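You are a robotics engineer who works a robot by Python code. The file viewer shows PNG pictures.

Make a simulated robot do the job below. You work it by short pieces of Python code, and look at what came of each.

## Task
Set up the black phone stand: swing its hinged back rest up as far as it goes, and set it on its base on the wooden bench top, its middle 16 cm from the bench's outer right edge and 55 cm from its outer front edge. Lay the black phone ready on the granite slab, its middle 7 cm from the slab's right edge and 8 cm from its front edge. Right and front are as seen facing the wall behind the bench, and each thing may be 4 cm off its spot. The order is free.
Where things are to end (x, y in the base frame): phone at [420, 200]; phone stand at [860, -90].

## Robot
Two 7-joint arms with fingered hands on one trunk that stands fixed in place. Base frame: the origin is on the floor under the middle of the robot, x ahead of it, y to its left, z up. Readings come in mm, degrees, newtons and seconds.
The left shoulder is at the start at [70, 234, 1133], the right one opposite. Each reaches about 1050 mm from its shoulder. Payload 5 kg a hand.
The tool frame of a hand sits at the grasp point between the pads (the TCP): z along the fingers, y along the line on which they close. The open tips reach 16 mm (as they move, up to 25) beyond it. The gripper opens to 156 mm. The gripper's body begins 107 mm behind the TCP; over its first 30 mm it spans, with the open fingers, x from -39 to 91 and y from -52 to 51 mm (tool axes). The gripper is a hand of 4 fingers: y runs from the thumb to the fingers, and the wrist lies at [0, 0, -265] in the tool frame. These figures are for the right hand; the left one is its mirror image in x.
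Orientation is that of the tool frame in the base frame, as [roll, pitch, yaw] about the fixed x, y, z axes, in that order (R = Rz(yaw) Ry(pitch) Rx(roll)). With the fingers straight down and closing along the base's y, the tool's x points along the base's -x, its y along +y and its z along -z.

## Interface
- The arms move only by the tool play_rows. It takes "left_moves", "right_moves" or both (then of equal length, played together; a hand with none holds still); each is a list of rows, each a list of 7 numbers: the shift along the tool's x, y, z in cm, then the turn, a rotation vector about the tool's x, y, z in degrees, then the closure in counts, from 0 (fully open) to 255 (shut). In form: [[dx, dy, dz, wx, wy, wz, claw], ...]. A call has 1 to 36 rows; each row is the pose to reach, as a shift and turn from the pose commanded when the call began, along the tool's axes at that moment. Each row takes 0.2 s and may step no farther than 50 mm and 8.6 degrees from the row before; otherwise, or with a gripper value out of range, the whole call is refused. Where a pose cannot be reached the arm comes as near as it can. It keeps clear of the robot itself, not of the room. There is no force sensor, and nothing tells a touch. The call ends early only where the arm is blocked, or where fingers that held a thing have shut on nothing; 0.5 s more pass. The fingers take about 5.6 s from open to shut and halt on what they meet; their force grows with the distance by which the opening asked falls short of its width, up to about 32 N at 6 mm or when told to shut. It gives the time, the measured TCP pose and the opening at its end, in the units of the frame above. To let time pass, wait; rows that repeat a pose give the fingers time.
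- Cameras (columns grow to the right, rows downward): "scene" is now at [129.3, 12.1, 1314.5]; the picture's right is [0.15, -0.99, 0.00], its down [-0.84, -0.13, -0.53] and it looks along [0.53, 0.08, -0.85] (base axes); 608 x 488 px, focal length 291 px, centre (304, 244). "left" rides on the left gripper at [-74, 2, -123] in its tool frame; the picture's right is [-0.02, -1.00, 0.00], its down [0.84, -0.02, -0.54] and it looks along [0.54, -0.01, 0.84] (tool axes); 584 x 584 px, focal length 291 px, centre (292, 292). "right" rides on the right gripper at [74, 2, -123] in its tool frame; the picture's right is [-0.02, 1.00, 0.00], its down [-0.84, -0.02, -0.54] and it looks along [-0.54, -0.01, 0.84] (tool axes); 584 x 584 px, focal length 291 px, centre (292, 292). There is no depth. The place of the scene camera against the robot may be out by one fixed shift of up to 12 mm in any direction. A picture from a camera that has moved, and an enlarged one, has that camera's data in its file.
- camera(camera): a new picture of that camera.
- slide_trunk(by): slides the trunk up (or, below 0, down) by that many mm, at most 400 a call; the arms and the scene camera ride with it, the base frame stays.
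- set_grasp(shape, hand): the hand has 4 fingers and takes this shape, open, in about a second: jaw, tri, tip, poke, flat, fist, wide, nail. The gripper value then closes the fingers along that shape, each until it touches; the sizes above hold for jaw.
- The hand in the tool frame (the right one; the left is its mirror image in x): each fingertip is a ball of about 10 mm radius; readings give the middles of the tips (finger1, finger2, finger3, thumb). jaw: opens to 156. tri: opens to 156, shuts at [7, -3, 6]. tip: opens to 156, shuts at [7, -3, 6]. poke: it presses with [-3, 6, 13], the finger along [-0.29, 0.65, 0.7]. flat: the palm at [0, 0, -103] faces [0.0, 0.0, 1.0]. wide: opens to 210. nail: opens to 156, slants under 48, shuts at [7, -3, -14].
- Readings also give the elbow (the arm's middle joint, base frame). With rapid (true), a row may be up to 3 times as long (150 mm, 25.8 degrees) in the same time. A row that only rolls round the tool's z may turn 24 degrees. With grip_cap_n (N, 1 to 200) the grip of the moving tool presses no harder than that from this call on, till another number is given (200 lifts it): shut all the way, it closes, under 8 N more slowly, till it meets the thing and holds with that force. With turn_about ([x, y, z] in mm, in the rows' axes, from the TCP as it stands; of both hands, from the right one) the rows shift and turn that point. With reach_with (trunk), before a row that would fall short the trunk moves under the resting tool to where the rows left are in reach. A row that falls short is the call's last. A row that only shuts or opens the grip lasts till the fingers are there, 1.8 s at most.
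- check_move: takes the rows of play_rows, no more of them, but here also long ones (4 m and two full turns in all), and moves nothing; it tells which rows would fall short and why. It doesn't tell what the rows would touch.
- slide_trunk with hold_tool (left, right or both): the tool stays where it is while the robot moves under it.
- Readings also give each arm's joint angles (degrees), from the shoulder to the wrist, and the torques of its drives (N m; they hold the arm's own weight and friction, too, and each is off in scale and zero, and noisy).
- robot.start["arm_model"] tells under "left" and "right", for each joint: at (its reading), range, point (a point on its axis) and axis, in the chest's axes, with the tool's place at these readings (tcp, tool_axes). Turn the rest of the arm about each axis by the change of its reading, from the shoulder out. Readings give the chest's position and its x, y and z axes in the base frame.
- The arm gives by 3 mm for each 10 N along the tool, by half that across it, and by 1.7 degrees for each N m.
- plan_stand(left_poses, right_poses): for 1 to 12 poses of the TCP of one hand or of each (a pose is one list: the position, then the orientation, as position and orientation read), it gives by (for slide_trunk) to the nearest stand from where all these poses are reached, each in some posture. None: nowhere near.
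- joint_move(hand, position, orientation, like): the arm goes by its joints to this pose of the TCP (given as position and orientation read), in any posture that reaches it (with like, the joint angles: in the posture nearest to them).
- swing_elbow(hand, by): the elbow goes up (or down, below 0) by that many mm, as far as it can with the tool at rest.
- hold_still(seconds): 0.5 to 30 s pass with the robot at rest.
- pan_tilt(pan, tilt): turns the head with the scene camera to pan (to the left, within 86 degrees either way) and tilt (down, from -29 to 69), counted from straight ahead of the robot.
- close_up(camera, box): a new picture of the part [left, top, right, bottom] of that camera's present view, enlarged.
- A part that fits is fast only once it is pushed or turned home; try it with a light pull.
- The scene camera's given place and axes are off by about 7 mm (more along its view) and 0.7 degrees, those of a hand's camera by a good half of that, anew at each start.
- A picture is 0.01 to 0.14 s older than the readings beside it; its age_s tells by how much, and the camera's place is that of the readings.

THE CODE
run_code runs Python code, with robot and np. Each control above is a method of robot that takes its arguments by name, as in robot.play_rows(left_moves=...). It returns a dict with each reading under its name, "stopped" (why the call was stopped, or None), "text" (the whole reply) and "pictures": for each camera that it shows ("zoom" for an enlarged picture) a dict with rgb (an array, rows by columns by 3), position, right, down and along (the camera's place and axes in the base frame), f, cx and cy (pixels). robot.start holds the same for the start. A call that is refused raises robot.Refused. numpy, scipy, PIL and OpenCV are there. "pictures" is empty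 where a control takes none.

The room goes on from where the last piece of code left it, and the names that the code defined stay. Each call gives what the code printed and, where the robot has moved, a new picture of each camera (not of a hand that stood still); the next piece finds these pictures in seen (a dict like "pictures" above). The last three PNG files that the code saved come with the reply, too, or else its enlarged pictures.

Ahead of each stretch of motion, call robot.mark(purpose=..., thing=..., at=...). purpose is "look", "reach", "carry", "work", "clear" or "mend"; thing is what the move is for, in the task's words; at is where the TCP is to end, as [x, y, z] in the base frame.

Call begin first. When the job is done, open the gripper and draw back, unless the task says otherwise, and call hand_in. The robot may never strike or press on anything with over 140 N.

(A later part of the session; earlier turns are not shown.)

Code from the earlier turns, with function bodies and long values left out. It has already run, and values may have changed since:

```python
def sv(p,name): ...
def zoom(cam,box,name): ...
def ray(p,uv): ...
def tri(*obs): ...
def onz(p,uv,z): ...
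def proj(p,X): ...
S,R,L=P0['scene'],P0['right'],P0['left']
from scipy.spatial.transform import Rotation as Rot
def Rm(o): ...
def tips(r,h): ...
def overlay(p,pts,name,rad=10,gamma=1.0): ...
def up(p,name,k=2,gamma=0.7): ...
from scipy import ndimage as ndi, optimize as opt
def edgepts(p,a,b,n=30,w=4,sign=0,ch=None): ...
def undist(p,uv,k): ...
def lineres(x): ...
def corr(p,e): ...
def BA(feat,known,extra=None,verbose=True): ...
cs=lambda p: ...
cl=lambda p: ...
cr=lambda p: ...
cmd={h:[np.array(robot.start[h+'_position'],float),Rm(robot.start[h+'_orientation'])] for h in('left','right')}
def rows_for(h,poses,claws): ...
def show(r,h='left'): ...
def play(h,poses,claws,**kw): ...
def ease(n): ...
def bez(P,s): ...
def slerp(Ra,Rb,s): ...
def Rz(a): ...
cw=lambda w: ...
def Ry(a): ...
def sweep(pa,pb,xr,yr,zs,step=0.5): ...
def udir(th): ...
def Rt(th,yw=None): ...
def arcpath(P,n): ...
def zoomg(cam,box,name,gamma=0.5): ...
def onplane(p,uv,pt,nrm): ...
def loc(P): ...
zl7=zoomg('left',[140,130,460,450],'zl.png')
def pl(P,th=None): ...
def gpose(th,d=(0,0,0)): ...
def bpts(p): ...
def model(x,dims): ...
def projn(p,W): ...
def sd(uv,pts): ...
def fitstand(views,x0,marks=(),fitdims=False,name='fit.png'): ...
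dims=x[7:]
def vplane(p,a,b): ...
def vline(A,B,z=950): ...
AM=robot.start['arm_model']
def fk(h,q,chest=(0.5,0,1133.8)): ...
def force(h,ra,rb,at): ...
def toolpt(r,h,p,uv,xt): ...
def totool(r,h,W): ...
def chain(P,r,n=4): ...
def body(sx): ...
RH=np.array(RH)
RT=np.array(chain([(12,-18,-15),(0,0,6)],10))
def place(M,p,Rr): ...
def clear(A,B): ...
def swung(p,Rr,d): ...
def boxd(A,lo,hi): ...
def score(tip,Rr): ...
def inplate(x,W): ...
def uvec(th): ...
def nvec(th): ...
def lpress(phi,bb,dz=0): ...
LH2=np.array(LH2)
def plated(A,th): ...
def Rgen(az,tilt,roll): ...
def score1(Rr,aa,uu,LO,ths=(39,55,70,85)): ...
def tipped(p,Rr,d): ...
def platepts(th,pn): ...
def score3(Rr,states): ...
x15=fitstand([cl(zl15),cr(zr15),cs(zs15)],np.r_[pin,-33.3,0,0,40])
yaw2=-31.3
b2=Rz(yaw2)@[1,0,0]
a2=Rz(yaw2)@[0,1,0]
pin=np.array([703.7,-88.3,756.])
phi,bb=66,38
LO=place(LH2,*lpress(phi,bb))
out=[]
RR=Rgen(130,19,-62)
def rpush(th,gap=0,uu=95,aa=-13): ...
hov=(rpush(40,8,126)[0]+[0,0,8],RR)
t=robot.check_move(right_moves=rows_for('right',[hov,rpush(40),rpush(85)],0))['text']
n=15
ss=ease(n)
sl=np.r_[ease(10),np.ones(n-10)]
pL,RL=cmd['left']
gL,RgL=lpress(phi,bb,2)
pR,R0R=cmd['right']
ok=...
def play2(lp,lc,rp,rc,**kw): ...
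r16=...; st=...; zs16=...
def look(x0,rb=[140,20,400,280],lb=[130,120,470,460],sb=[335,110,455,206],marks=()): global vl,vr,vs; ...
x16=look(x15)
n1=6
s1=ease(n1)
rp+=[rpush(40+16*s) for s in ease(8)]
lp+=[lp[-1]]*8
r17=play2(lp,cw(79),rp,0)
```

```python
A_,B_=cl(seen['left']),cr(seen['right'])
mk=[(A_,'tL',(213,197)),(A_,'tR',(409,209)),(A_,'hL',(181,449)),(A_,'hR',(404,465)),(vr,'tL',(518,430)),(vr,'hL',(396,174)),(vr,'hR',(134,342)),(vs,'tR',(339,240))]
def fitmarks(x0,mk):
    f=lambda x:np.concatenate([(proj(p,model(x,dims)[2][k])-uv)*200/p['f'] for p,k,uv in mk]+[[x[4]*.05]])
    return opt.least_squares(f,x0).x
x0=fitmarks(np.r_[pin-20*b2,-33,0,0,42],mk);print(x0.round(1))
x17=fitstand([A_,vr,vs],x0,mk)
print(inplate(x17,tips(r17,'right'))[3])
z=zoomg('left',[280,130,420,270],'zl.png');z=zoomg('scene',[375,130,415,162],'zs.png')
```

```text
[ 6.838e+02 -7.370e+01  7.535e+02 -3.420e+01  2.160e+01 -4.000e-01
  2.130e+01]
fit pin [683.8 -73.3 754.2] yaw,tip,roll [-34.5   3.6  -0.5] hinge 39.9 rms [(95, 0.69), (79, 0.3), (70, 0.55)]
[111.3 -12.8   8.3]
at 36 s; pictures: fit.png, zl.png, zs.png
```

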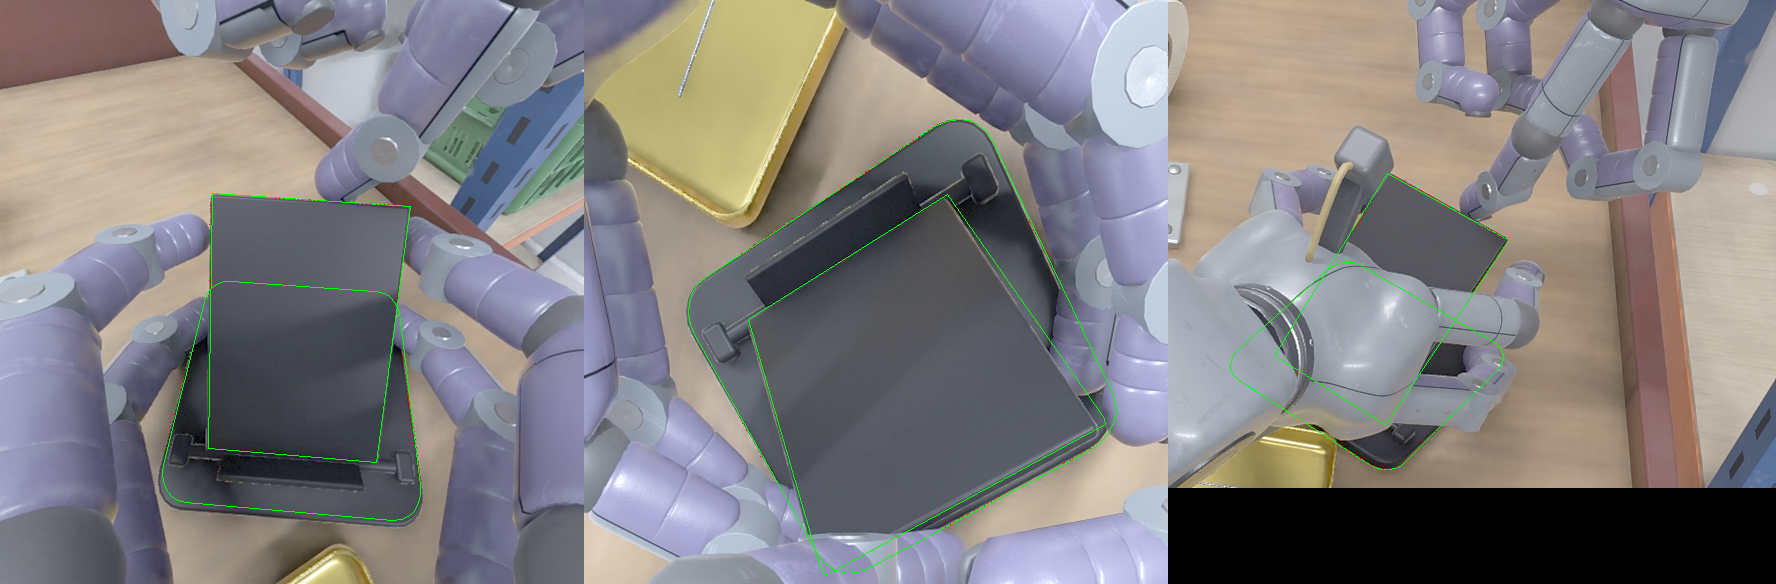

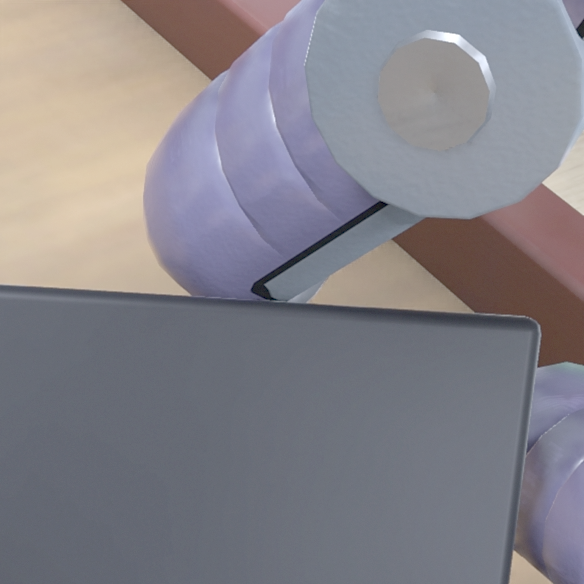

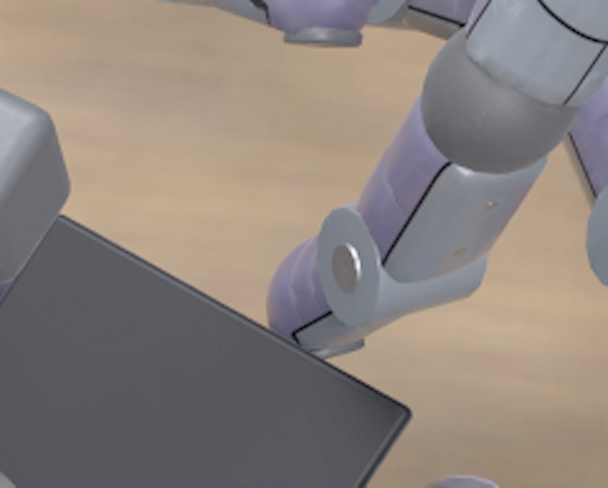

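```python
yaw2=-34.4;b2=Rz(yaw2)@[1,0,0];a2=Rz(yaw2)@[0,1,0];pin=np.array([684.,-73.5,756.])
print(st(tips(r17,'left')))
LO=place(LH2,np.array(r17['left_position'])+[0,0,2],Rm(r17['left_orientation']))
for g_ in[(130,19,-62),(135,27,-62),(135,35,-62),(125,35,-62),(135,35,-50),(135,35,-75),(115,35,-65)]:
    print(g_,[score1(Rgen(*g_),-13,94,LO,(t,)).round(0)[[0,1,3]] for t in(43,55,65,75,85,92)])
def rpush(th,gap=0,uu=94,aa=-12,Rr=None):
    Rr=RR if Rr is None else Rr
    return pin+uu*uvec(th)+aa*a2+(10.5+gap)*nvec(th)-Rr@[0,0,6],Rr
robot.mark(purpose='mend',thing='phone stand back rest',at=[float(a) for a in rpush(42.5,3)[0].round()])
n1=6;s1=ease(n1)
pL,RL=cmd['left']
rp=[(bez([cmd['right'][0],rpush(42.5,5,110)[0],rpush(42.5,5,97)[0],rpush(42.5,3)[0]],s),RR) for s in s1]
lp=[(pL-np.array([0,0,10])*s,RL) for s in s1]
r18=play2(lp,cw(79),rp,0)
print(st(tips(r18,'left')),st(tips(r18,'right'))[3])
print('F left',force('left',r16,r18,pin+63*b2),'F right',force('right',r16,r18,tips(r18,'right')[3]),'before',force('right',r18,r17,tips(r17,'right')[3]))
x18=look(np.r_[pin,yaw2,0,0,43],lb=[110,160,490,540],rb=[160,40,420,300])
```

```text
[[ 77.4  51.3 799.2]
 [ 59.8  50.1 758.2]
 [ 65.4 -48.8 759.5]
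 [ 82.2 -47.  799. ]]
(130, 19, -62) [array([15.,  1., 73.]), array([22., -1., 81.]), array([22., -2., 88.]), array([10., -1., 97.]), array([ -1.,  -0., 107.]), array([ -9.,   1., 114.])]
(135, 27, -62) [array([15., -0., 54.]), array([22., -2., 61.]), array([26., -2., 69.]), array([15., -0., 77.]), array([ 3.,  2., 86.]), array([-5.,  3., 93.])]
(135, 35, -62) [array([15., -2., 31.]), array([20., -2., 39.]), array([24., -1., 46.]), array([21.,  1., 54.]), array([ 7.,  3., 63.]), array([-1.,  4., 70.])]
(125, 35, -62) [array([13., -3., 14.]), array([16., -3., 21.]), array([19., -3., 29.]), array([19., -1., 37.]), array([ 9.,  1., 46.]), array([ 1.,  2., 52.])]
(135, 35, -50) [array([14., -4., 31.]), array([21., -4., 39.]), array([22., -2., 46.]), array([23., -0., 54.]), array([10.,  1., 63.]), array([-1.,  3., 70.])]
(135, 35, -75) [array([15.,  0., 31.]), array([22., -0., 39.]), array([26.,  0., 46.]), array([16.,  2., 54.]), array([ 2.,  4., 63.]), array([-7.,  5., 70.])]
(115, 35, -65) [array([10., -2.,  0.]), array([11., -4.,  8.]), array([14., -4., 15.]), array([15., -3., 23.]), array([ 9., -1., 33.]), array([ 1.,  1., 41.])]
stopped None t 37.7
  position [737.4, -110.1, 781.7]
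  orientation [-179.8, 66.7, 148.8]
  gripper_width 78.7
  fingertips [[-22.0, 49.3, 6.0], [22.2, 47.7, 6.2], [21.4, -50.0, 6.1], [-21.6, -49.1, 5.4]]
  joint angles [29.2, 21.4, -44.2, 94.4, -163.4, 36.3, -69.7]
  joint torques [12.06, 0.29, 1.1, 2.98, 0.52, 2.71, -0.27]
  elbow [252.5, 339.8, 852.2]
  chest [-2.3, -0.1, 1133.7]
stopped None t 37.7
  position [744.6, -131.2, 819.5]
  orientation [-176.1, -18.7, 117.2]
  gripper_width 0.0
  fingertips [[22.4, 14.4, -40.0], [-22.3, 12.8, -39.8], [-22.6, -12.8, -40.4], [-0.4, 2.2, 4.4]]
  joint angles [78.7, 25.5, -75.9, 61.1, 95.8, -94.6, 7.4]
  joint torques [27.37, -4.43, 9.14, 4.68, 1.53, -1.23, -0.08]
  elbow [392.3, -355.9, 1075.6]
  chest [-2.3, -0.1, 1133.7]
[[ 76.3  50.  799.5]
 [ 59.1  47.4 758.8]
 [ 64.5 -50.1 759.7]
 [ 80.8 -48.3 799.5]] [ 82.6 -11.2 815.1]
F left [-0.2  0.6 17.5] F right [ 8.5 -4.5  1.6] before [-6.6  4.  -9.9]
fit pin [676.9 -66.6 755.3] yaw,tip,roll [-36.9   2.   -0.2] hinge 41.9 rms [(98, 0.49), (97, 0.47), (51, 0.23)]
at 38 s; pictures: scene, right, fit.png
```

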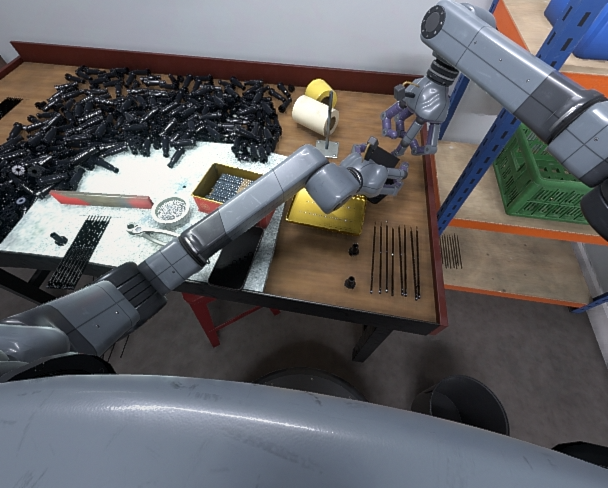

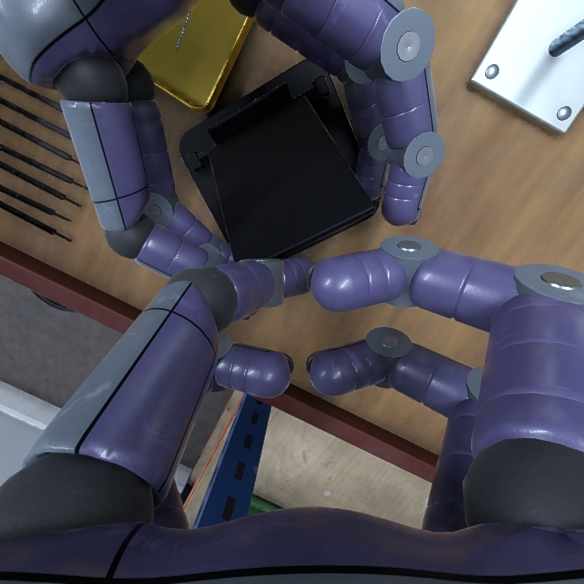

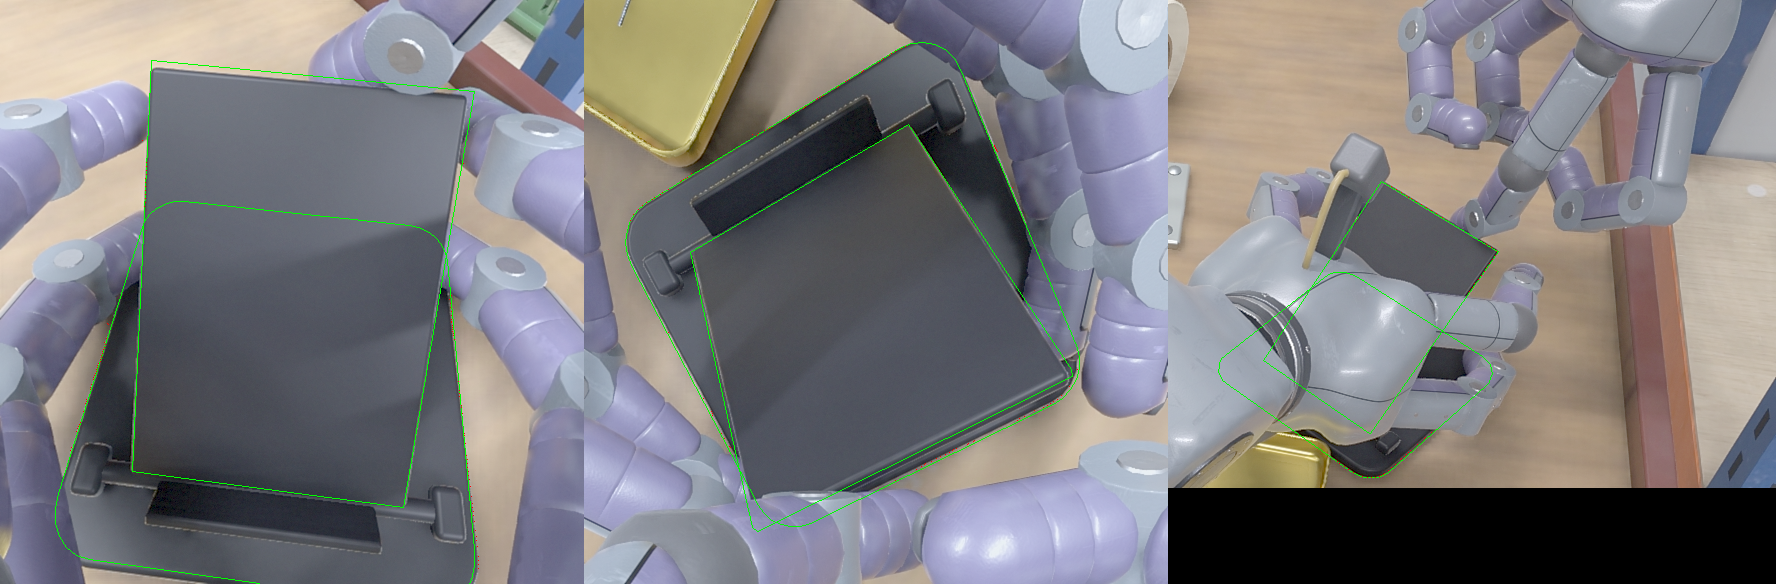

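```python
P=np.array(r16['left_position']);Rr=Rm(r16['left_orientation'])
for uv in[(198,146),(190,117),(180,160),(165,235)]: print('Lcam',(Rr.T@(onplane(cs(zs16),uv,P,Rr[:,1])-P)).round(0))
print('disc',totool(r18,'right',tri((vl,(407,56)),(vs,(305,218)))[0]),'ball joint',totool(r18,'right',tri((cr(seen['right']),(190,298)),(vs,(348,172)))[0]))
print('lid corner now',onz(vr,(108,160),757),'before',onz(cr(R),(465,130),757))
yaw2=-36.9;b2=Rz(yaw2)@[1,0,0];a2=Rz(yaw2)@[0,1,0];pin=np.array([677.,-66.7,756.])
print(st(tips(r18,'left')))
LH3=LH2.copy();i=np.argmin(np.linalg.norm(LH3[:,:3]-[-74,0,-125],axis=1));LH3[i]=[-79,0,-130,20]
RH3=np.vstack([RH[:-4],chain([(22,-35,-105),(23,-36,-49),(10,-19,-14)],13),[[10,-19,-14,17]]]);i=np.argmin(np.linalg.norm(RH3[:,:3]-[74,0,-125],axis=1));RH3[i]=[79,0,-130,20]
LO=place(LH3,np.array(r18['left_position']),Rm(r18['left_orientation']))
def score4(Rr,aa,uu,th,LO,gap=0):
    p=pin+uu*uvec(th)+aa*a2+(10.5+gap)*nvec(th)-Rr@[0,0,6];A=place(RH3,p,Rr)
    return np.array([clear(np.vstack([A,place(RT,p,Rr)]),LO),plated(A,th),boxd(A,np.array([320,-250,700]),np.array([1150,-229,773])),boxd(A,np.array([768,-1000,0]),np.array([1200,-330,2000]))])
for ths in((43,60,75),(85,)):
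  out=[]
  for aa in(-20,-10):
    for az in range(110,175,15):
      for tilt in range(15,50,8):
        for roll in range(30,121,15):
            s=np.min([score4(Rgen(az,tilt,roll),aa,94,t,LO) for t in ths],0);out.append((round(min(s[0],s[1]+12,s[2],s[3]-25)),aa,az,tilt,roll,s.round(0)))
  out.sort(key=lambda t:-t[0])
  for o in out[:16]: print(ths,o)
```

```text
Lcam [ -89.   -0. -148.]
Lcam [-103.   -0. -170.]
Lcam [ -84.   -0. -162.]
Lcam [ -48.   -0. -143.]
disc [ 19. -16. -12.] ball joint [ 27. -34. -50.]
lid corner now [646.5 -72.3 757. ] before [646.6 -74.1 757. ]
[[ 83.8  52.  799.5]
 [ 66.7  48.7 758.8]
 [ 76.3 -48.5 759.7]
 [ 92.5 -46.  799.5]]
(43, 60, 75) (17, -10, 155, 39, 120, array([17.,  7., 80., 76.]))
(43, 60, 75) (16, -10, 140, 31, 120, array([16.,  6., 76., 58.]))
(43, 60, 75) (16, -10, 155, 47, 120, array([16.,  8., 65., 64.]))
(43, 60, 75) (13, -20, 140, 23, 120, array([13.,  4., 76., 72.]))
(43, 60, 75) (13, -20, 140, 31, 120, array([13.,  6., 71., 50.]))
(43, 60, 75) (13, -20, 155, 23, 120, array([13.,  4., 81., 93.]))
(43, 60, 75) (13, -20, 155, 31, 120, array([13.,  6., 78., 81.]))
(43, 60, 75) (13, -20, 155, 39, 120, array([13.,  7., 75., 68.]))
(43, 60, 75) (13, -20, 155, 47, 120, array([13.,  8., 65., 56.]))
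(43, 60, 75) (13, -10, 140, 39, 120, array([15.,  8., 72., 38.]))
(43, 60, 75) (13, -10, 155, 47, 105, array([13., 13., 75., 64.]))
(43, 60, 75) (12, -20, 125, 23, 120, array([12.,  4., 71., 53.]))
(43, 60, 75) (12, -20, 140, 31, 105, array([12.,  9., 80., 50.]))
(43, 60, 75) (12, -20, 155, 39, 105, array([12., 11., 82., 68.]))
(43, 60, 75) (12, -20, 170, 31, 120, array([ 12.,   0.,  86., 102.]))
(43, 60, 75) (12, -20, 170, 39, 120, array([ 13.,  -0.,  84., 100.]))
(85,) (14, -10, 140, 47, 120, array([14., 18., 97., 55.]))
(85,) (10, -20, 140, 39, 120, array([ 10.,  17., 116.,  64.]))
(85,) (10, -20, 140, 47, 105, array([ 10.,  20., 101.,  47.]))
(85,) (10, -20, 140, 47, 120, array([10., 18., 96., 47.]))
(85,) (10, -20, 155, 47, 120, array([ 10.,  17., 106.,  90.]))
(85,) (10, -10, 125, 39, 120, array([ 10.,  17., 113.,  42.]))
(85,) (9, -20, 125, 31, 120, array([  9.,  16., 115.,  60.]))
(85,) (9, -20, 125, 39, 105, array([ 10.,  20., 115.,  34.]))
(85,) (9, -20, 125, 39, 120, array([ 10.,  17., 110.,  34.]))
(85,) (9, -20, 155, 39, 120, array([  9.,  16., 125., 102.]))
(85,) (9, -10, 140, 39, 120, array([  9.,  17., 118.,  72.]))
(85,) (9, -10, 155, 47, 120, array([  9.,  17., 108.,  98.]))
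(85,) (8, -20, 110, 31, 120, array([  8.,  16., 111.,  50.]))
(85,) (6, -20, 110, 31, 105, array([  6.,  18., 119.,  50.]))
(85,) (6, -20, 140, 31, 120, array([  6.,  16., 121.,  84.]))
(85,) (6, -20, 140, 39, 105, array([  6.,  19., 121.,  64.]))
at 38 s; pictures: none, as the robot has not moved
```

```python
pts,axs,_=fk('left',r18['left_joint angles'])
seg=np.array([pts[4]+(pts[5]-pts[4])*s for s in np.linspace(0,1,30)])
print('forearm axis to tin',boxd(np.c_[seg,np.zeros(30)],np.array([497,145,760]),np.array([640,337,820])),pts[3:6].round(0))
RR0=RR.copy()
for g_ in[(148,33,108),(148,33,95)]:
    RR=Rgen(*g_)
    print(g_,[score4(RR,-12,94,t,LO).round(0)[[0,1,3]] for t in(43,55,65,75,85)])
    pR,R0R=cmd['right'];hov=rpush(43,6,122)[0]
    n=16;ss=ease(n)
    pp=arcpath([pR,pR+45*uvec(43),pR+45*uvec(50)+[0,0,8],hov+25*uvec(43),hov],n)
    sr=np.clip((np.arange(1,n+1)-2)/(n-3),0,1);sr=sr*sr*(3-2*sr)
    rp=[(p,Rgen(*(np.array([130,19,-62])+(np.array(g_)-[130,19,-62])*s))) for p,s in zip(pp,sr)]
    for b,Rb in rp:
        B=np.vstack([place(RH3,b,Rb),place(RT,b,Rb)])
        print(b.round(0),np.round([clear(LO,B),plated(B,43),boxd(B,np.array([768,-1000,0]),np.array([1200,-330,2000]))]))
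    print(robot.check_move(right_moves=rows_for('right',rp+[rpush(43),rpush(60),rpush(75),rpush(85,Rr=Rgen(142,46,g_[2]))],0))['text'])
```

```text
forearm axis to tin 66.56797751109524 [[255. 340. 853.]
 [368. 259. 852.]
 [531.  16. 885.]]
(148, 33, 108) [array([19.,  9., 68.]), array([27., 12., 76.]), array([23., 14., 84.]), array([ 8., 16., 93.]), array([ -5.,  18., 102.])]
[ 744. -130.  816.] [ 13. -11.  72.]
[ 745. -130.  817.] [14. -9. 71.]
[ 747. -132.  819.] [15. -6. 70.]
[ 749. -134.  822.] [15. -0. 66.]
[ 752. -136.  826.] [17.  7. 63.]
[ 755. -138.  830.] [20. 15. 58.]
[ 758. -140.  835.] [25. 19. 54.]
[ 761. -143.  840.] [32. 23. 50.]
[ 764. -145.  845.] [36. 28. 46.]
[ 764. -146.  848.] [38. 30. 44.]
[ 761. -144.  843.] [34. 25. 46.]
[ 759. -143.  840.] [30. 21. 48.]
[ 756. -141.  836.] [27. 17. 50.]
[ 755. -140.  834.] [25. 15. 52.]
[ 753. -139.  833.] [24. 13. 53.]
[ 753. -138.  832.] [23. 13. 53.]
right hand would fall short: row 10, 11, 12, 13, 14, 15, 16, 17 (row 10: the arm is stretched; short by 3.0 mm and 16.0 degrees; another posture of the arm reaches the last pose; with reach_with the robot looks for a place from which the rows are in reach)
right fingertips at the last pose, as now bent (base frame): [[702.0, -131.0, 873.0], [698.0, -95.0, 899.0], [719.0, -85.0, 888.0], [683.0, -88.0, 849.0]]
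(148, 33, 95) [array([17., 11., 68.]), array([23., 14., 76.]), array([16., 16., 84.]), array([ 1., 18., 93.]), array([-13.,  20., 102.])]
[ 744. -130.  816.] [ 13. -11.  72.]
[ 745. -130.  817.] [14. -9. 71.]
[ 747. -132.  819.] [15. -6. 70.]
[ 749. -134.  822.] [16. -0. 66.]
[ 752. -136.  826.] [17.  6. 63.]
[ 755. -138.  830.] [20. 15. 58.]
[ 758. -140.  835.] [25. 19. 54.]
[ 761. -143.  840.] [32. 23. 50.]
[ 764. -145.  845.] [36. 28. 46.]
[ 764. -146.  848.] [38. 30. 44.]
[ 761. -144.  843.] [34. 25. 46.]
[ 759. -143.  840.] [30. 21. 48.]
[ 756. -141.  836.] [27. 17. 50.]
[ 755. -140.  834.] [25. 15. 52.]
[ 753. -139.  833.] [24. 13. 53.]
[ 753. -138.  832.] [23. 13. 53.]
right hand would fall short: row 10, 11, 12, 13, 14, 15, 16, 17 (row 10: the arm is stretched; short by 3.0 mm and 15.0 degrees; another posture of the arm reaches the last pose; with reach_with the robot looks for a place from which the rows are in reach)
right fingertips at the last pose, as now bent (base frame): [[698.0, -130.0, 877.0], [702.0, -91.0, 898.0], [723.0, -85.0, 884.0], [683.0, -87.0, 849.0]]
at 38 s; pictures: scene
```

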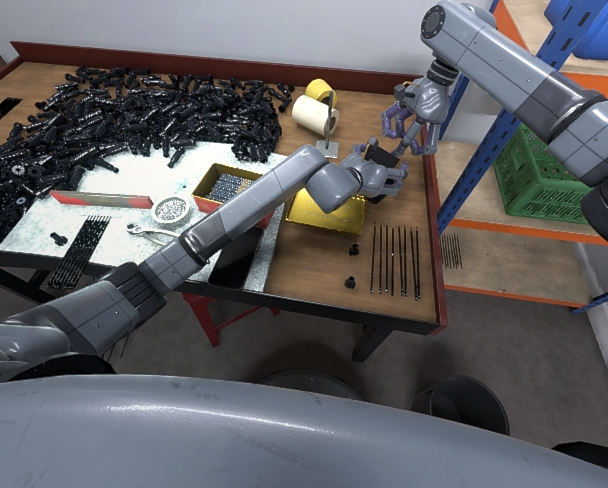

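```python
def fkR(h,q):
    m=AM[h];Rr=np.eye(3)
    for i in range(7): Rr=Rr@Rot.from_rotvec(np.array(m['axis'][i])*np.radians(q[i]-m['at'][i])).as_matrix()
    return Rr@np.array(m['tool_axes']).T
def ikpath(h,q,poses):
    q=np.array(q,float);out=[];lim=np.array(AM[h]['range'])
    for p,Rr in poses:
        for it in range(25):
            pts,axs,t=fk(h,q);e=np.r_[(p-t)/300,Rot.from_matrix(Rr@fkR(h,q).T).as_rotvec()]
            if np.linalg.norm(e)<1e-3: break
            J=np.array([np.r_[np.cross(a,t-c)/300,a] for c,a in zip(pts,axs)]).T
            q=np.clip(q+np.degrees(J.T@np.linalg.solve(J@J.T+1e-3*np.eye(6),e)),lim[:,0],lim[:,1])
        out.append((q.copy(),np.linalg.norm(e)))
    return out
def gth(th): return [np.interp(th,[43,65,85],v) for v in G]
for G in([(130,135,135),(19,27,37),(105,108,110)],[(120,130,130),(20,27,36),(100,105,105)]):
    print([score4(Rgen(*gth(t)),-15,94,t,LO).round(0)[[0,1,3]] for t in(43,55,65,75,85)])
    g_=gth(43);RR=Rgen(*g_)
    pR,R0R=cmd['right'];hov=rpush(43,6,122,-15)[0]
    n=16
    pp=arcpath([pR,pR+45*uvec(43),pR+45*uvec(50)+[0,0,8],hov+25*uvec(43),hov],n)
    sr=np.clip((np.arange(1,n+1)-2)/(n-3),0,1);sr=sr*sr*(3-2*sr)
    rp=[(p,Rgen(*(np.array([130,19,-62])+(np.array(g_)-[130,19,-62])*s))) for p,s in zip(pp,sr)]
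    sw=[rpush(t,0,94,-15,Rgen(*gth(t))) for t in(43,55,65,75,85)]
    print(np.min([[clear(LO,B),plated(B,43),boxd(B,np.array([768,-1000,0]),np.array([1200,-330,2000]))] for B in[np.vstack([place(RH3,b,Rb),place(RT,b,Rb)]) for b,Rb in rp[4:]]],0))
    for q,e in ikpath('right',r18['right_joint angles'],rp+sw)[-6:]: print(q.round(0),round(e,3))
    print(robot.check_move(right_moves=rows_for('right',rp+sw,0))['text'])
```

```text
[array([12.,  6., 76.]), array([20., 10., 73.]), array([22., 13., 73.]), array([13., 16., 67.]), array([ 6., 19., 63.])]
[16.90053301  6.12066369 54.53509067]
[  78.   25.  -73.   60.   94.  -97. -160.] 0.0
[  76.   28.  -73.   67.   94.  -95. -156.] 0.0
[  76.   27.  -71.   65.   97.  -98. -158.] 0.0
[  76.   26.  -70.   64.  100. -101. -159.] 0.0
[  76.   26.  -68.   63.  104. -103. -160.] 0.0
[  75.   26.  -67.   62.  107. -104. -161.] 0.0
every row is in reach
right fingertips at the last pose, as now bent (base frame): [[695.0, -133.0, 877.0], [686.0, -96.0, 900.0], [709.0, -86.0, 894.0], [681.0, -90.0, 849.0]]
[array([ 9.,  7., 63.]), array([18., 10., 63.]), array([21., 13., 65.]), array([11., 17., 60.]), array([ 4., 19., 56.])]
[16.84151568  5.92780506 45.76976512]
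[  77.   28.  -71.   64.   94.  -94. -155.] 0.0
[  75.   31.  -72.   71.   94.  -93. -151.] 0.0
[  75.   29.  -70.   69.   97.  -96. -154.] 0.0
[  76.   28.  -69.   67.  100.  -99. -156.] 0.0
[  75.   28.  -68.   67.  103. -100. -156.] 0.0
[  74.   29.  -66.   67.  107. -101. -155.] 0.0
every row is in reach
right fingertips at the last pose, as now bent (base frame): [[691.0, -133.0, 877.0], [685.0, -96.0, 900.0], [709.0, -88.0, 894.0], [681.0, -90.0, 849.0]]
at 38 s; pictures: scene
```

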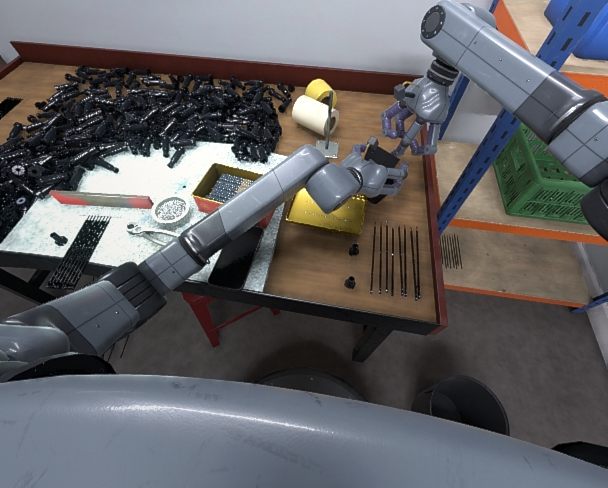

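```python
G=[(134,136,136),(21,28,38),(106,108,110)]
g_=gth(43);RR=Rgen(*g_)
pR,R0R=cmd['right'];hov=rpush(43,6,122,-14)[0]
n=16
pp=arcpath([pR,pR+48*uvec(43),pR+48*uvec(50)+[0,0,8],hov+25*uvec(43),hov],n)
sr=np.clip((np.arange(1,n+1)-3)/(n-3),0,1);sr=sr*sr*(3-2*sr)
rp=[(p,Rgen(*(np.array([130,19,-62])+(np.array(g_)-[130,19,-62])*s))) for p,s in zip(pp,sr)]
t=robot.check_move(right_moves=rows_for('right',rp+[rpush(t,0,94,-14,Rgen(*gth(t))) for t in(43,55,65,75,85)],0))['text'];print(t)
if 'every row' in t:
    robot.mark(purpose='mend',thing='phone stand back rest',at=[float(a) for a in rpush(43,0,94,-14)[0].round()])
    r19=play('right',rp,0,rapid=True);show(r19,'left')
    print(st(tips(r19,'left')),st(tips(r19,'right'))[3])
    print('F left',force('left',r16,r19,pin+70*b2))
    x19=look(np.r_[pin,yaw2,0,0,43],lb=[110,170,490,550],rb=[250,130,584,464])
```

```text
every row is in reach
right fingertips at the last pose, as now bent (base frame): [[696.0, -132.0, 876.0], [688.0, -96.0, 900.0], [711.0, -85.0, 893.0], [682.0, -90.0, 849.0]]
stopped None t 42.2
  position [750.0, -138.2, 831.9]
  orientation [169.8, 18.3, -75.5]
  gripper_width 0.0
  fingertips [[22.4, 14.4, -40.0], [-22.3, 12.8, -39.8], [-22.6, -12.8, -40.4], [0.0, 0.3, 6.1]]
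  joint angles [78.5, 21.9, -72.0, 54.1, 94.0, -99.5, -163.6]
  joint torques [35.25, 0.93, 11.06, 3.32, -0.71, -0.09, 0.0]
  elbow [403.2, -338.0, 1076.8]
  chest [-2.4, 0.2, 1134.2]
stopped None t 42.2
  position [737.2, -110.5, 781.9]
  orientation [180.0, 66.8, 148.6]
  gripper_width 78.9
  fingertips [[-22.0, 49.3, 6.0], [21.5, 48.5, 6.2], [21.4, -50.0, 6.1], [-21.6, -49.1, 5.4]]
  joint angles [29.2, 21.3, -44.2, 94.3, -163.7, 36.3, -69.6]
  joint torques [12.99, 0.77, 1.35, 2.91, 0.5, 2.65, -0.2]
  elbow [252.5, 339.8, 852.2]
  chest [-2.4, 0.2, 1134.2]
[[ 83.8  51.6 799.8]
 [ 67.   49.1 759.7]
 [ 76.4 -48.9 759.8]
 [ 92.6 -46.5 799.6]] [ 99.  -13.3 826.3]
F left [-0.3  0.7 17.5]
fit pin [677.  -66.8 755.5] yaw,tip,roll [-36.6  -2.3   0.4] hinge 47.4 rms [(120, 0.44), (23, 0.77), (59, 0.47)]
at 42 s; pictures: scene, right, fit.png
```

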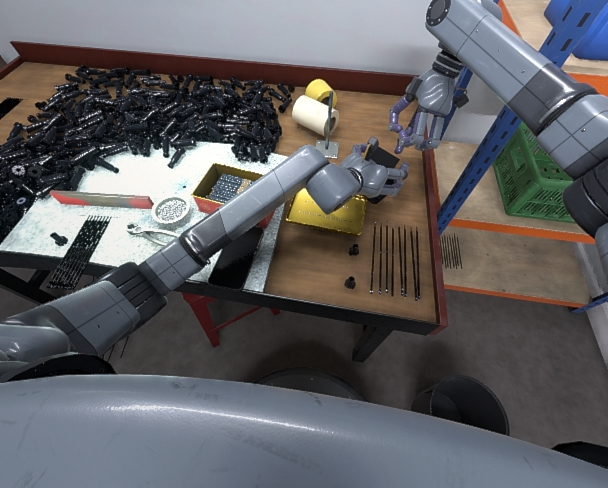

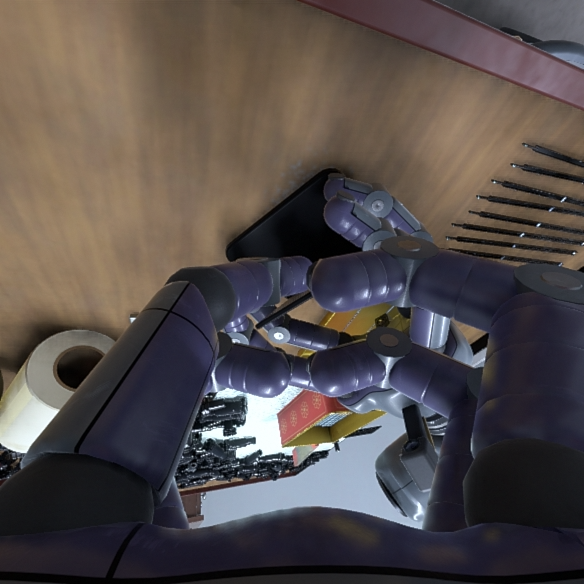

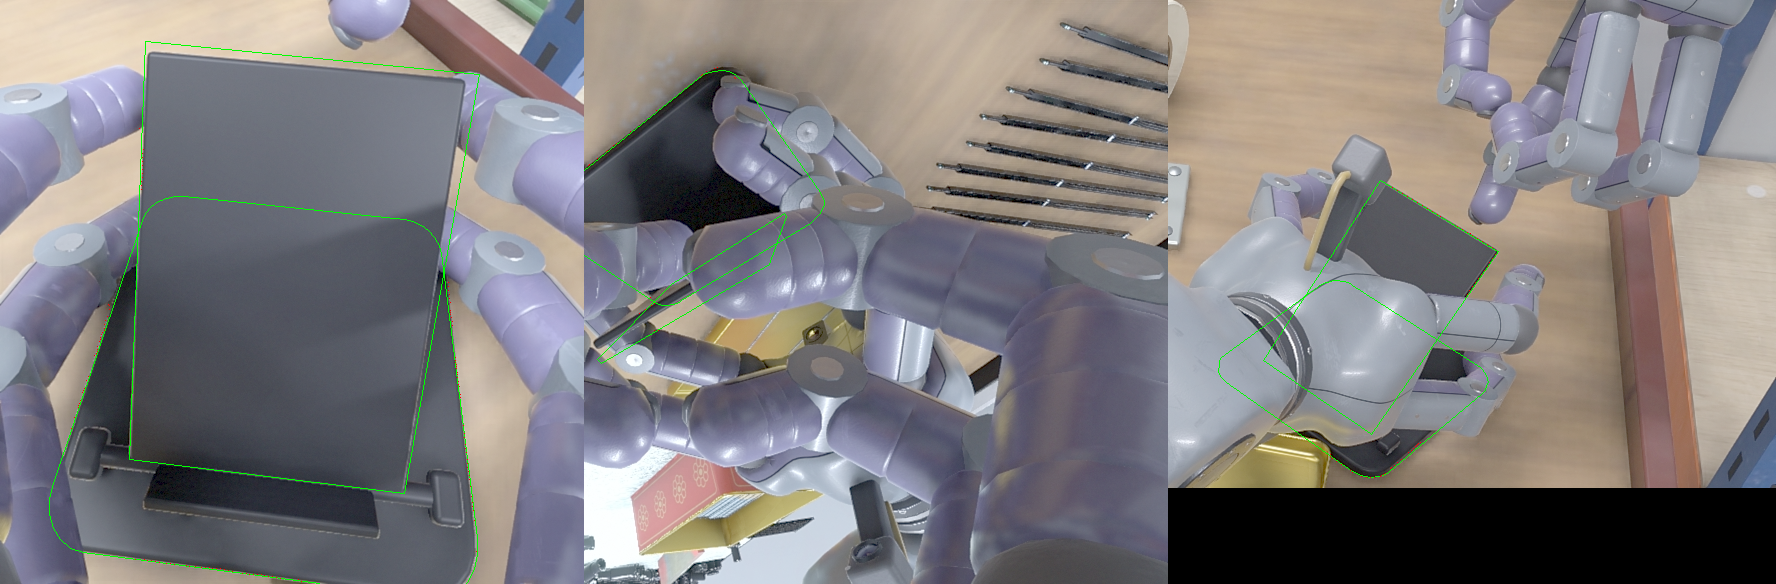

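```python
dimsm=dims.copy();dimsm[6]=104.6;dimsm[7]=35.5
def lmarks(p,tL,tR,hL,hR,th=45):
    mk=dict(tL=tL,tR=tR,hL=hL,hR=hR)
    f=lambda y:np.concatenate([proj(p,model(np.r_[y[:4],0,y[4:]],dimsm)[2][k])-uv for k,uv in mk.items()])
    s=opt.least_squares(f,np.r_[pin,yaw2,0,th]);print('left-cam: pin',s.x[:3].round(1),'yaw,roll',s.x[3:5].round(1),'plate',s.x[5].round(1),'res',np.abs(s.fun).max().round(1));return s.x
lmarks(cl(zl7),(143,131),(451,140),(142,442),(424,447))
y=lmarks(vl,(147,55),(463,80),(88,453),(449,498))
th1=float(np.clip(y[5],41,45))
def rp_(t,gap=0,uu=94): return rpush(t,gap,uu,-14,Rgen(*gth(t)))
robot.mark(purpose='work',thing='phone stand back rest',at=[float(a) for a in rp_(70)[0].round()])
rp=[(p,RR) for p in arcpath([cmd['right'][0],rp_(th1,6,105)[0],rp_(th1,6,94)[0],rp_(th1,1)[0]],6)]
rp+=[rp_(th1+(54-th1)*s) for s in ease(6)]
r20=play('right',rp,0)
print(st(tips(r20,'left')),st(tips(r20,'right'))[3])
print('F left',force('left',r16,r20,pin+70*b2),'F right',force('right',r19,r20,tips(r20,'right')[3]))
zl20=zoomg('left',[110,170,490,550],'zl.png');zs20=zoomg('scene',[345,125,445,205],'zs.png')
```

```text
left-cam: pin [710.3 -88.6 754.5] yaw,roll [-34.7  -0.2] plate 43.0 res 0.8
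left-cam: pin [676.6 -66.5 754.6] yaw,roll [-36.6  -0.9] plate 44.1 res 1.4
stopped None t 45.1
  position [721.8, -117.8, 829.0]
  orientation [168.1, 21.3, -75.1]
  gripper_width 0.0
  fingertips [[22.4, 14.4, -40.0], [-22.3, 12.8, -39.8], [-22.6, -12.8, -40.4], [0.4, 0.8, 5.6]]
  joint angles [76.1, 24.5, -70.2, 61.2, 96.3, -100.1, -160.2]
  joint torques [35.82, 0.1, 12.79, 4.78, 0.02, -0.21, 0.02]
  elbow [392.8, -350.0, 1066.2]
  chest [-2.1, -0.1, 1134.2]
[[ 84.1  51.7 799.9]
 [ 68.3  49.7 759. ]
 [ 76.9 -48.8 759.9]
 [ 93.  -46.3 799.7]] [ 64.1 -14.5 823.9]
F left [ 0.   0.8 17.8] F right [ 1.5 -1.6 -3.5]
at 45 s; pictures: scene, right, zl.png, zs.png
```

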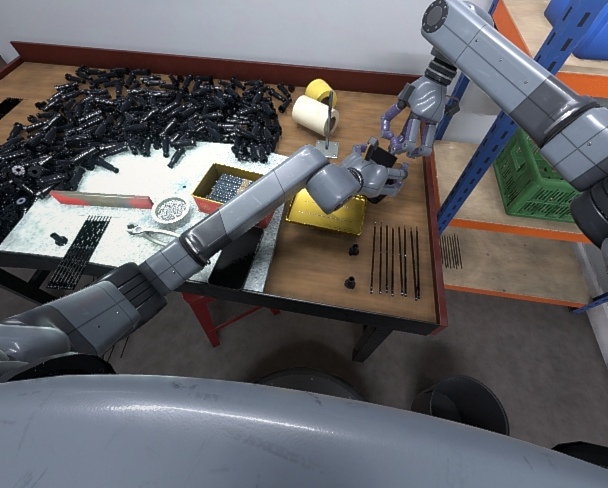

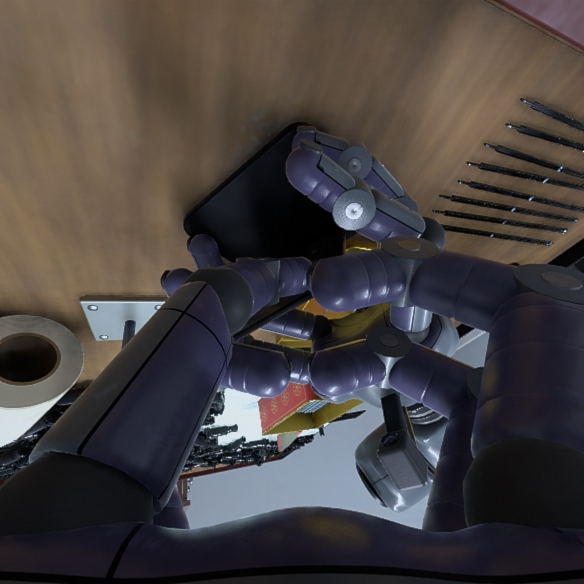

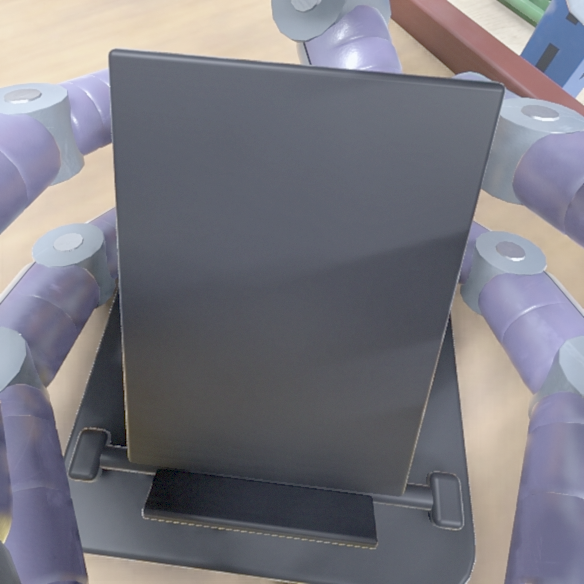

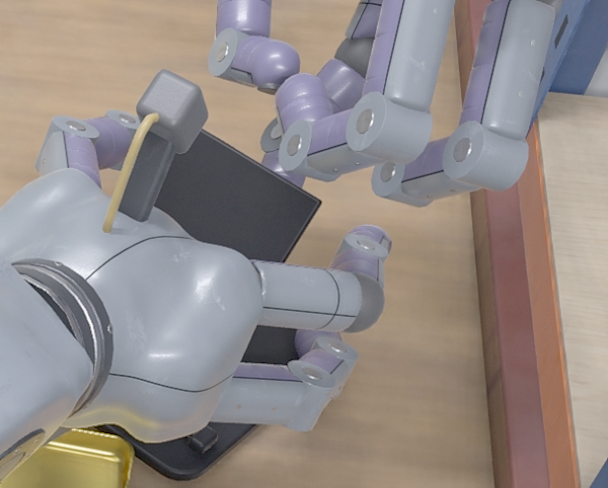

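```python
y=lmarks(cl(zl20),(111,53),(502,87),(88,453),(447,501),54)
def lag(r): return float((np.array(r['right_position'])-cmd['right'][0])@nvec(thc))
thc=54;print('lag',lag(r20))
import io,contextlib
for nxt,n in((63,4),(68,3),(73,3)):
    with contextlib.redirect_stdout(io.StringIO()):
        r21=play('right',[rp_(thc+(nxt-thc)*s) for s in ease(n)],0)
    thc=nxt;F=force('right',r19,r21,tips(r21,'right')[3])
    print(thc,r21['stopped'],'F',F,'normal',round(F@nvec(thc),1),'lag',round(lag(r21),1),'left',force('left',r16,r21,pin+70*b2),r21['right_joint torques'],r21['right_fingertips'][3])
    if F@nvec(thc)>6.3 or r21['stopped']: break
zl21=zoomg('left',[40,120,560,584],'zl.png');zs21=zoomg('scene',[345,125,445,205],'zs.png')
```

```text
left-cam: pin [676.9 -66.3 754.6] yaw,roll [-36.9  -0.7] plate 54.9 res 2.4
lag 1.6135395380906457
63 None F [ 1.  -1.9 -1.1] normal 2.2 lag 0.8 left [ 1.1 -1.3 17.2] [34.18, 0.11, 12.21, 4.1, -0.07, 0.01, -0.01] [-0.7, -12.7, 8.7]
68 None F [ 4.5 -1.2 -3.8] normal 5.4 lag 1.8 left [ 1.6 -1.3 17. ] [35.26, -1.03, 12.49, 4.73, 0.5, -0.89, -0.12] [-0.2, -11.9, 7.1]
73 None F [ 3.1 -4.1 -2.3] normal 5.4 lag 0.3 left [ 0.6  0.1 17.4] [35.08, -1.57, 12.16, 5.08, 0.86, -0.08, -0.12] [0.3, -10.2, 8.0]
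at 49 s; pictures: scene, right, zl.png, zs.png
```

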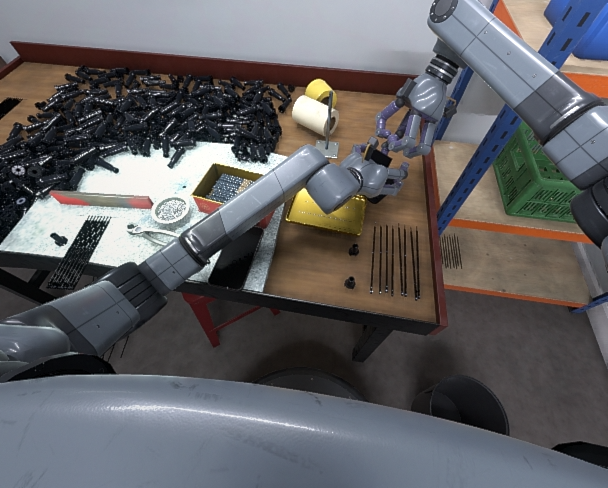

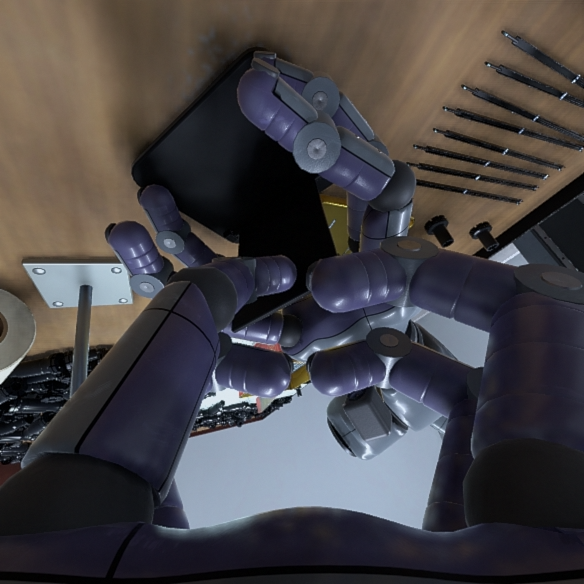

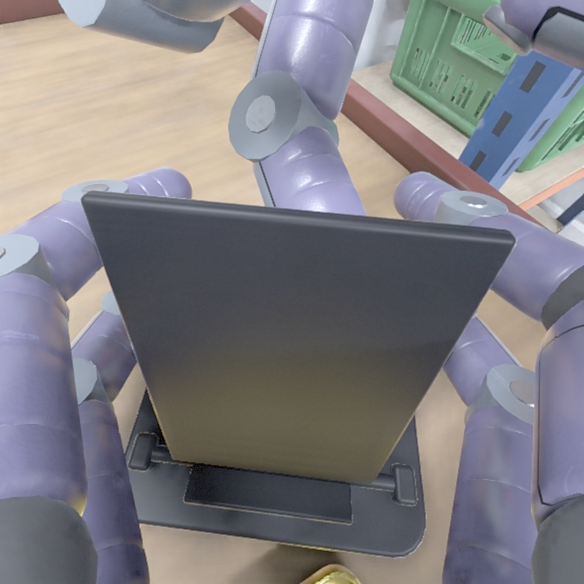

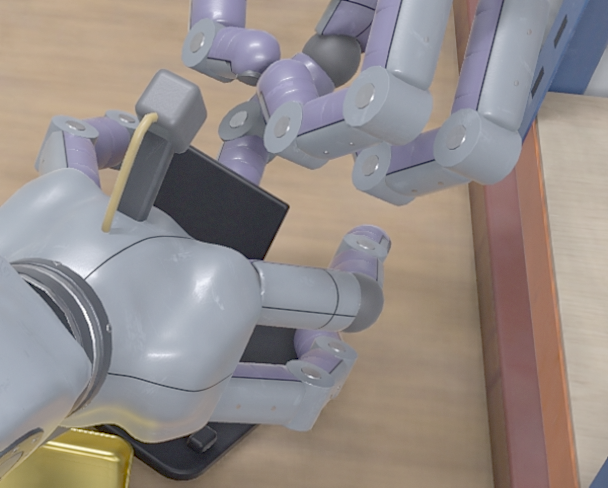

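```python
y21=lmarks(cl(zl21),(83,201),(514,241),(142,451),(405,485),66)
def sangle(p,uv):
    f=lambda t:proj(p,pin+104.3*uvec(t[0])+(-35.2+t[1])*a2)-uv
    return opt.least_squares(f,[60,0]).x.round(1)
print('scene',sangle(cs(zs20),(321,201)),sangle(cs(zs21),(289,205)))
print(inplate(np.r_[pin,yaw2,0,0,y21[5]-1],tips(r21,'right'))[3])
B=place(RH3,np.array(r21['right_position']),Rm(r21['right_orientation']));print('clear',clear(B,LO))
print([score4(Rgen(*gth(t)),-14,94,t,LO).round(0)[[0,1,3]] for t in(73,78,83,88)])
for g_ in[(136,42,112),(136,47,115),(128,45,115)]:
    print(g_,[score4(Rgen(*g_),-18,94,t,LO).round(0)[[0,1,3]] for t in(78,83,88,93)], ikpath('right',r21['right_joint angles'],[rpush(85,0,94,-18,Rgen(*g_))])[0][0].round(0))
```

```text
left-cam: pin [676.8 -66.2 754.7] yaw,roll [-36.6  -0.4] plate 71.9 res 1.8
scene [48.7  3.5] [69.1  1.4]
[89.7 -6.7 13. ]
clear 15.38241346317853
[array([15., 16., 68.]), array([11., 17., 66.]), array([ 7., 18., 64.]), array([ 3., 19., 66.])]
(136, 42, 112) [array([16., 18., 43.]), array([13., 19., 48.]), array([ 8., 19., 53.]), array([ 1., 20., 58.])] [  74.   23.  -65.   56.  109. -107. -165.]
(136, 47, 115) [array([16., 18., 31.]), array([13., 19., 36.]), array([ 8., 19., 41.]), array([ 2., 19., 46.])] [  75.   20.  -64.   48.  111. -110. -171.]
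(128, 45, 115) [array([15., 18., 18.]), array([13., 19., 23.]), array([ 8., 19., 28.]), array([ 2., 20., 33.])] [  71.   27.  -62.   60.  112. -103. -169.]
at 49 s; pictures: none, as the robot has not moved
```

```python
def gth(th): return [np.interp(th,[43,65,73,85],v) for v in [(134,136,136,136),(21,28,32,42),(106,108,108.8,112)]]
def rp_(t,gap=0,uu=94): return rpush(t,gap,uu,np.interp(t,[73,85],[-14,-17]),Rgen(*gth(t)))
def step(nxt,n=3):
    global thc,r21,zl21,zs21
    with contextlib.redirect_stdout(io.StringIO()):
        r21=play('right',[rp_(thc+(nxt-thc)*s) for s in ease(n)],0)
    thc=nxt;F=force('right',r19,r21,tips(r21,'right')[3])
    print(thc,r21['stopped'],'F',F,'normal',round(F@nvec(thc),1),'lag',round(lag(r21),1),'left',force('left',r16,r21,pin+70*b2),r21['right_joint torques'],r21['right_fingertips'][3])
    print(st(tips(r21,'left')),st(tips(r21,'right'))[3])
    zl21=zoomg('left',[0,0,584,584],'zl.png');zs21=zoomg('scene',[345,125,445,205],'zs.png')
print(st(tips(r21,'right'))[3])
step(77.5)
```

```text
[ 41.6  -6.7 836.5]
77.5 None F [ 4.  -3.6 -2.6] normal 5.8 lag 1.2 left [ 1.   0.2 17.6] [34.98, -1.92, 12.12, 5.11, 0.89, -0.38, -0.1] [-0.6, -12.0, 7.4]
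[[ 83.7  51.8 799.9]
 [ 66.9  50.3 759. ]
 [ 76.4 -47.7 759.8]
 [ 92.9 -46.1 799.5]] [ 35.9  -4.7 840. ]
at 50 s; pictures: scene, right, zl.png, zs.png
```

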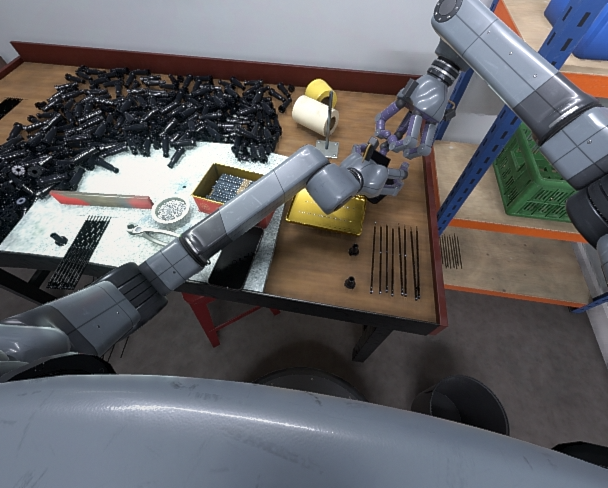

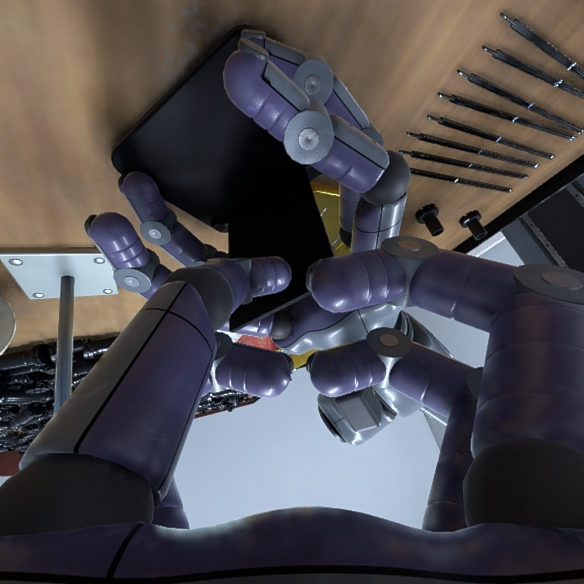

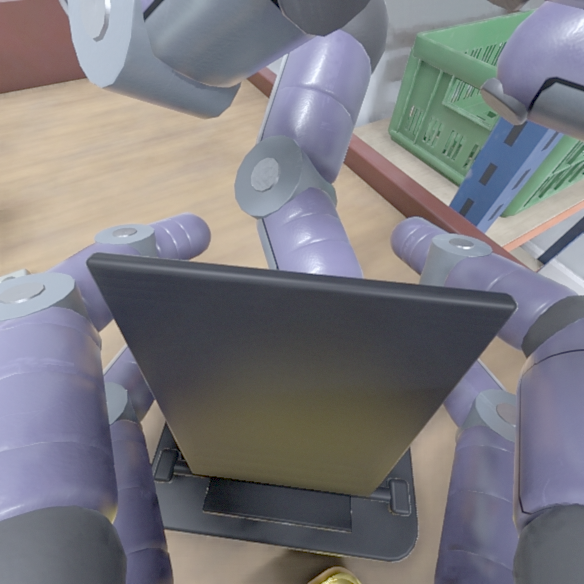

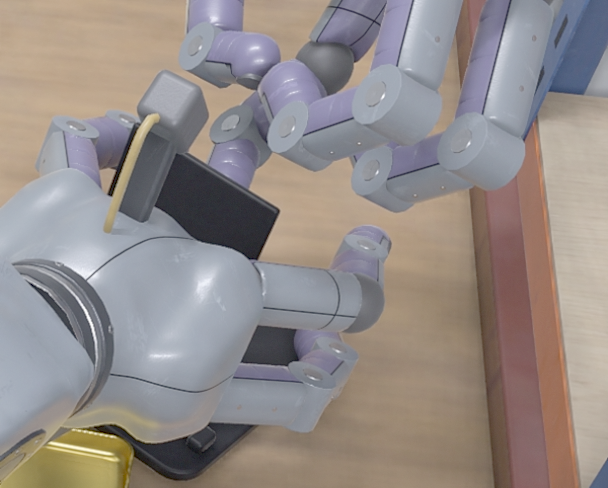

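```python
y22=lmarks(cl(zl21),(88,262),(515,307),(166,464),(400,496),75)
print('scene',sangle(cs(zs21),(279,210)))
step(82)
```

```text
left-cam: pin [676.6 -65.6 756.1] yaw,roll [-37.1  -0.3] plate 75.9 res 1.2
scene [73.9  1.1]
82 None F [ 4.4 -4.9 -1. ] normal 6.5 lag 2.7 left [ 0.4 -0.1 17.7] [34.53, -2.41, 11.2, 5.54, 1.02, -0.26, -0.09] [-0.3, -11.7, 7.2]
[[ 83.8  52.1 799.7]
 [ 66.   50.3 758.6]
 [ 76.2 -47.5 759.9]
 [ 92.7 -45.9 799.6]] [ 30.1  -5.3 841.5]
at 51 s; pictures: scene, right, zl.png, zs.png
```

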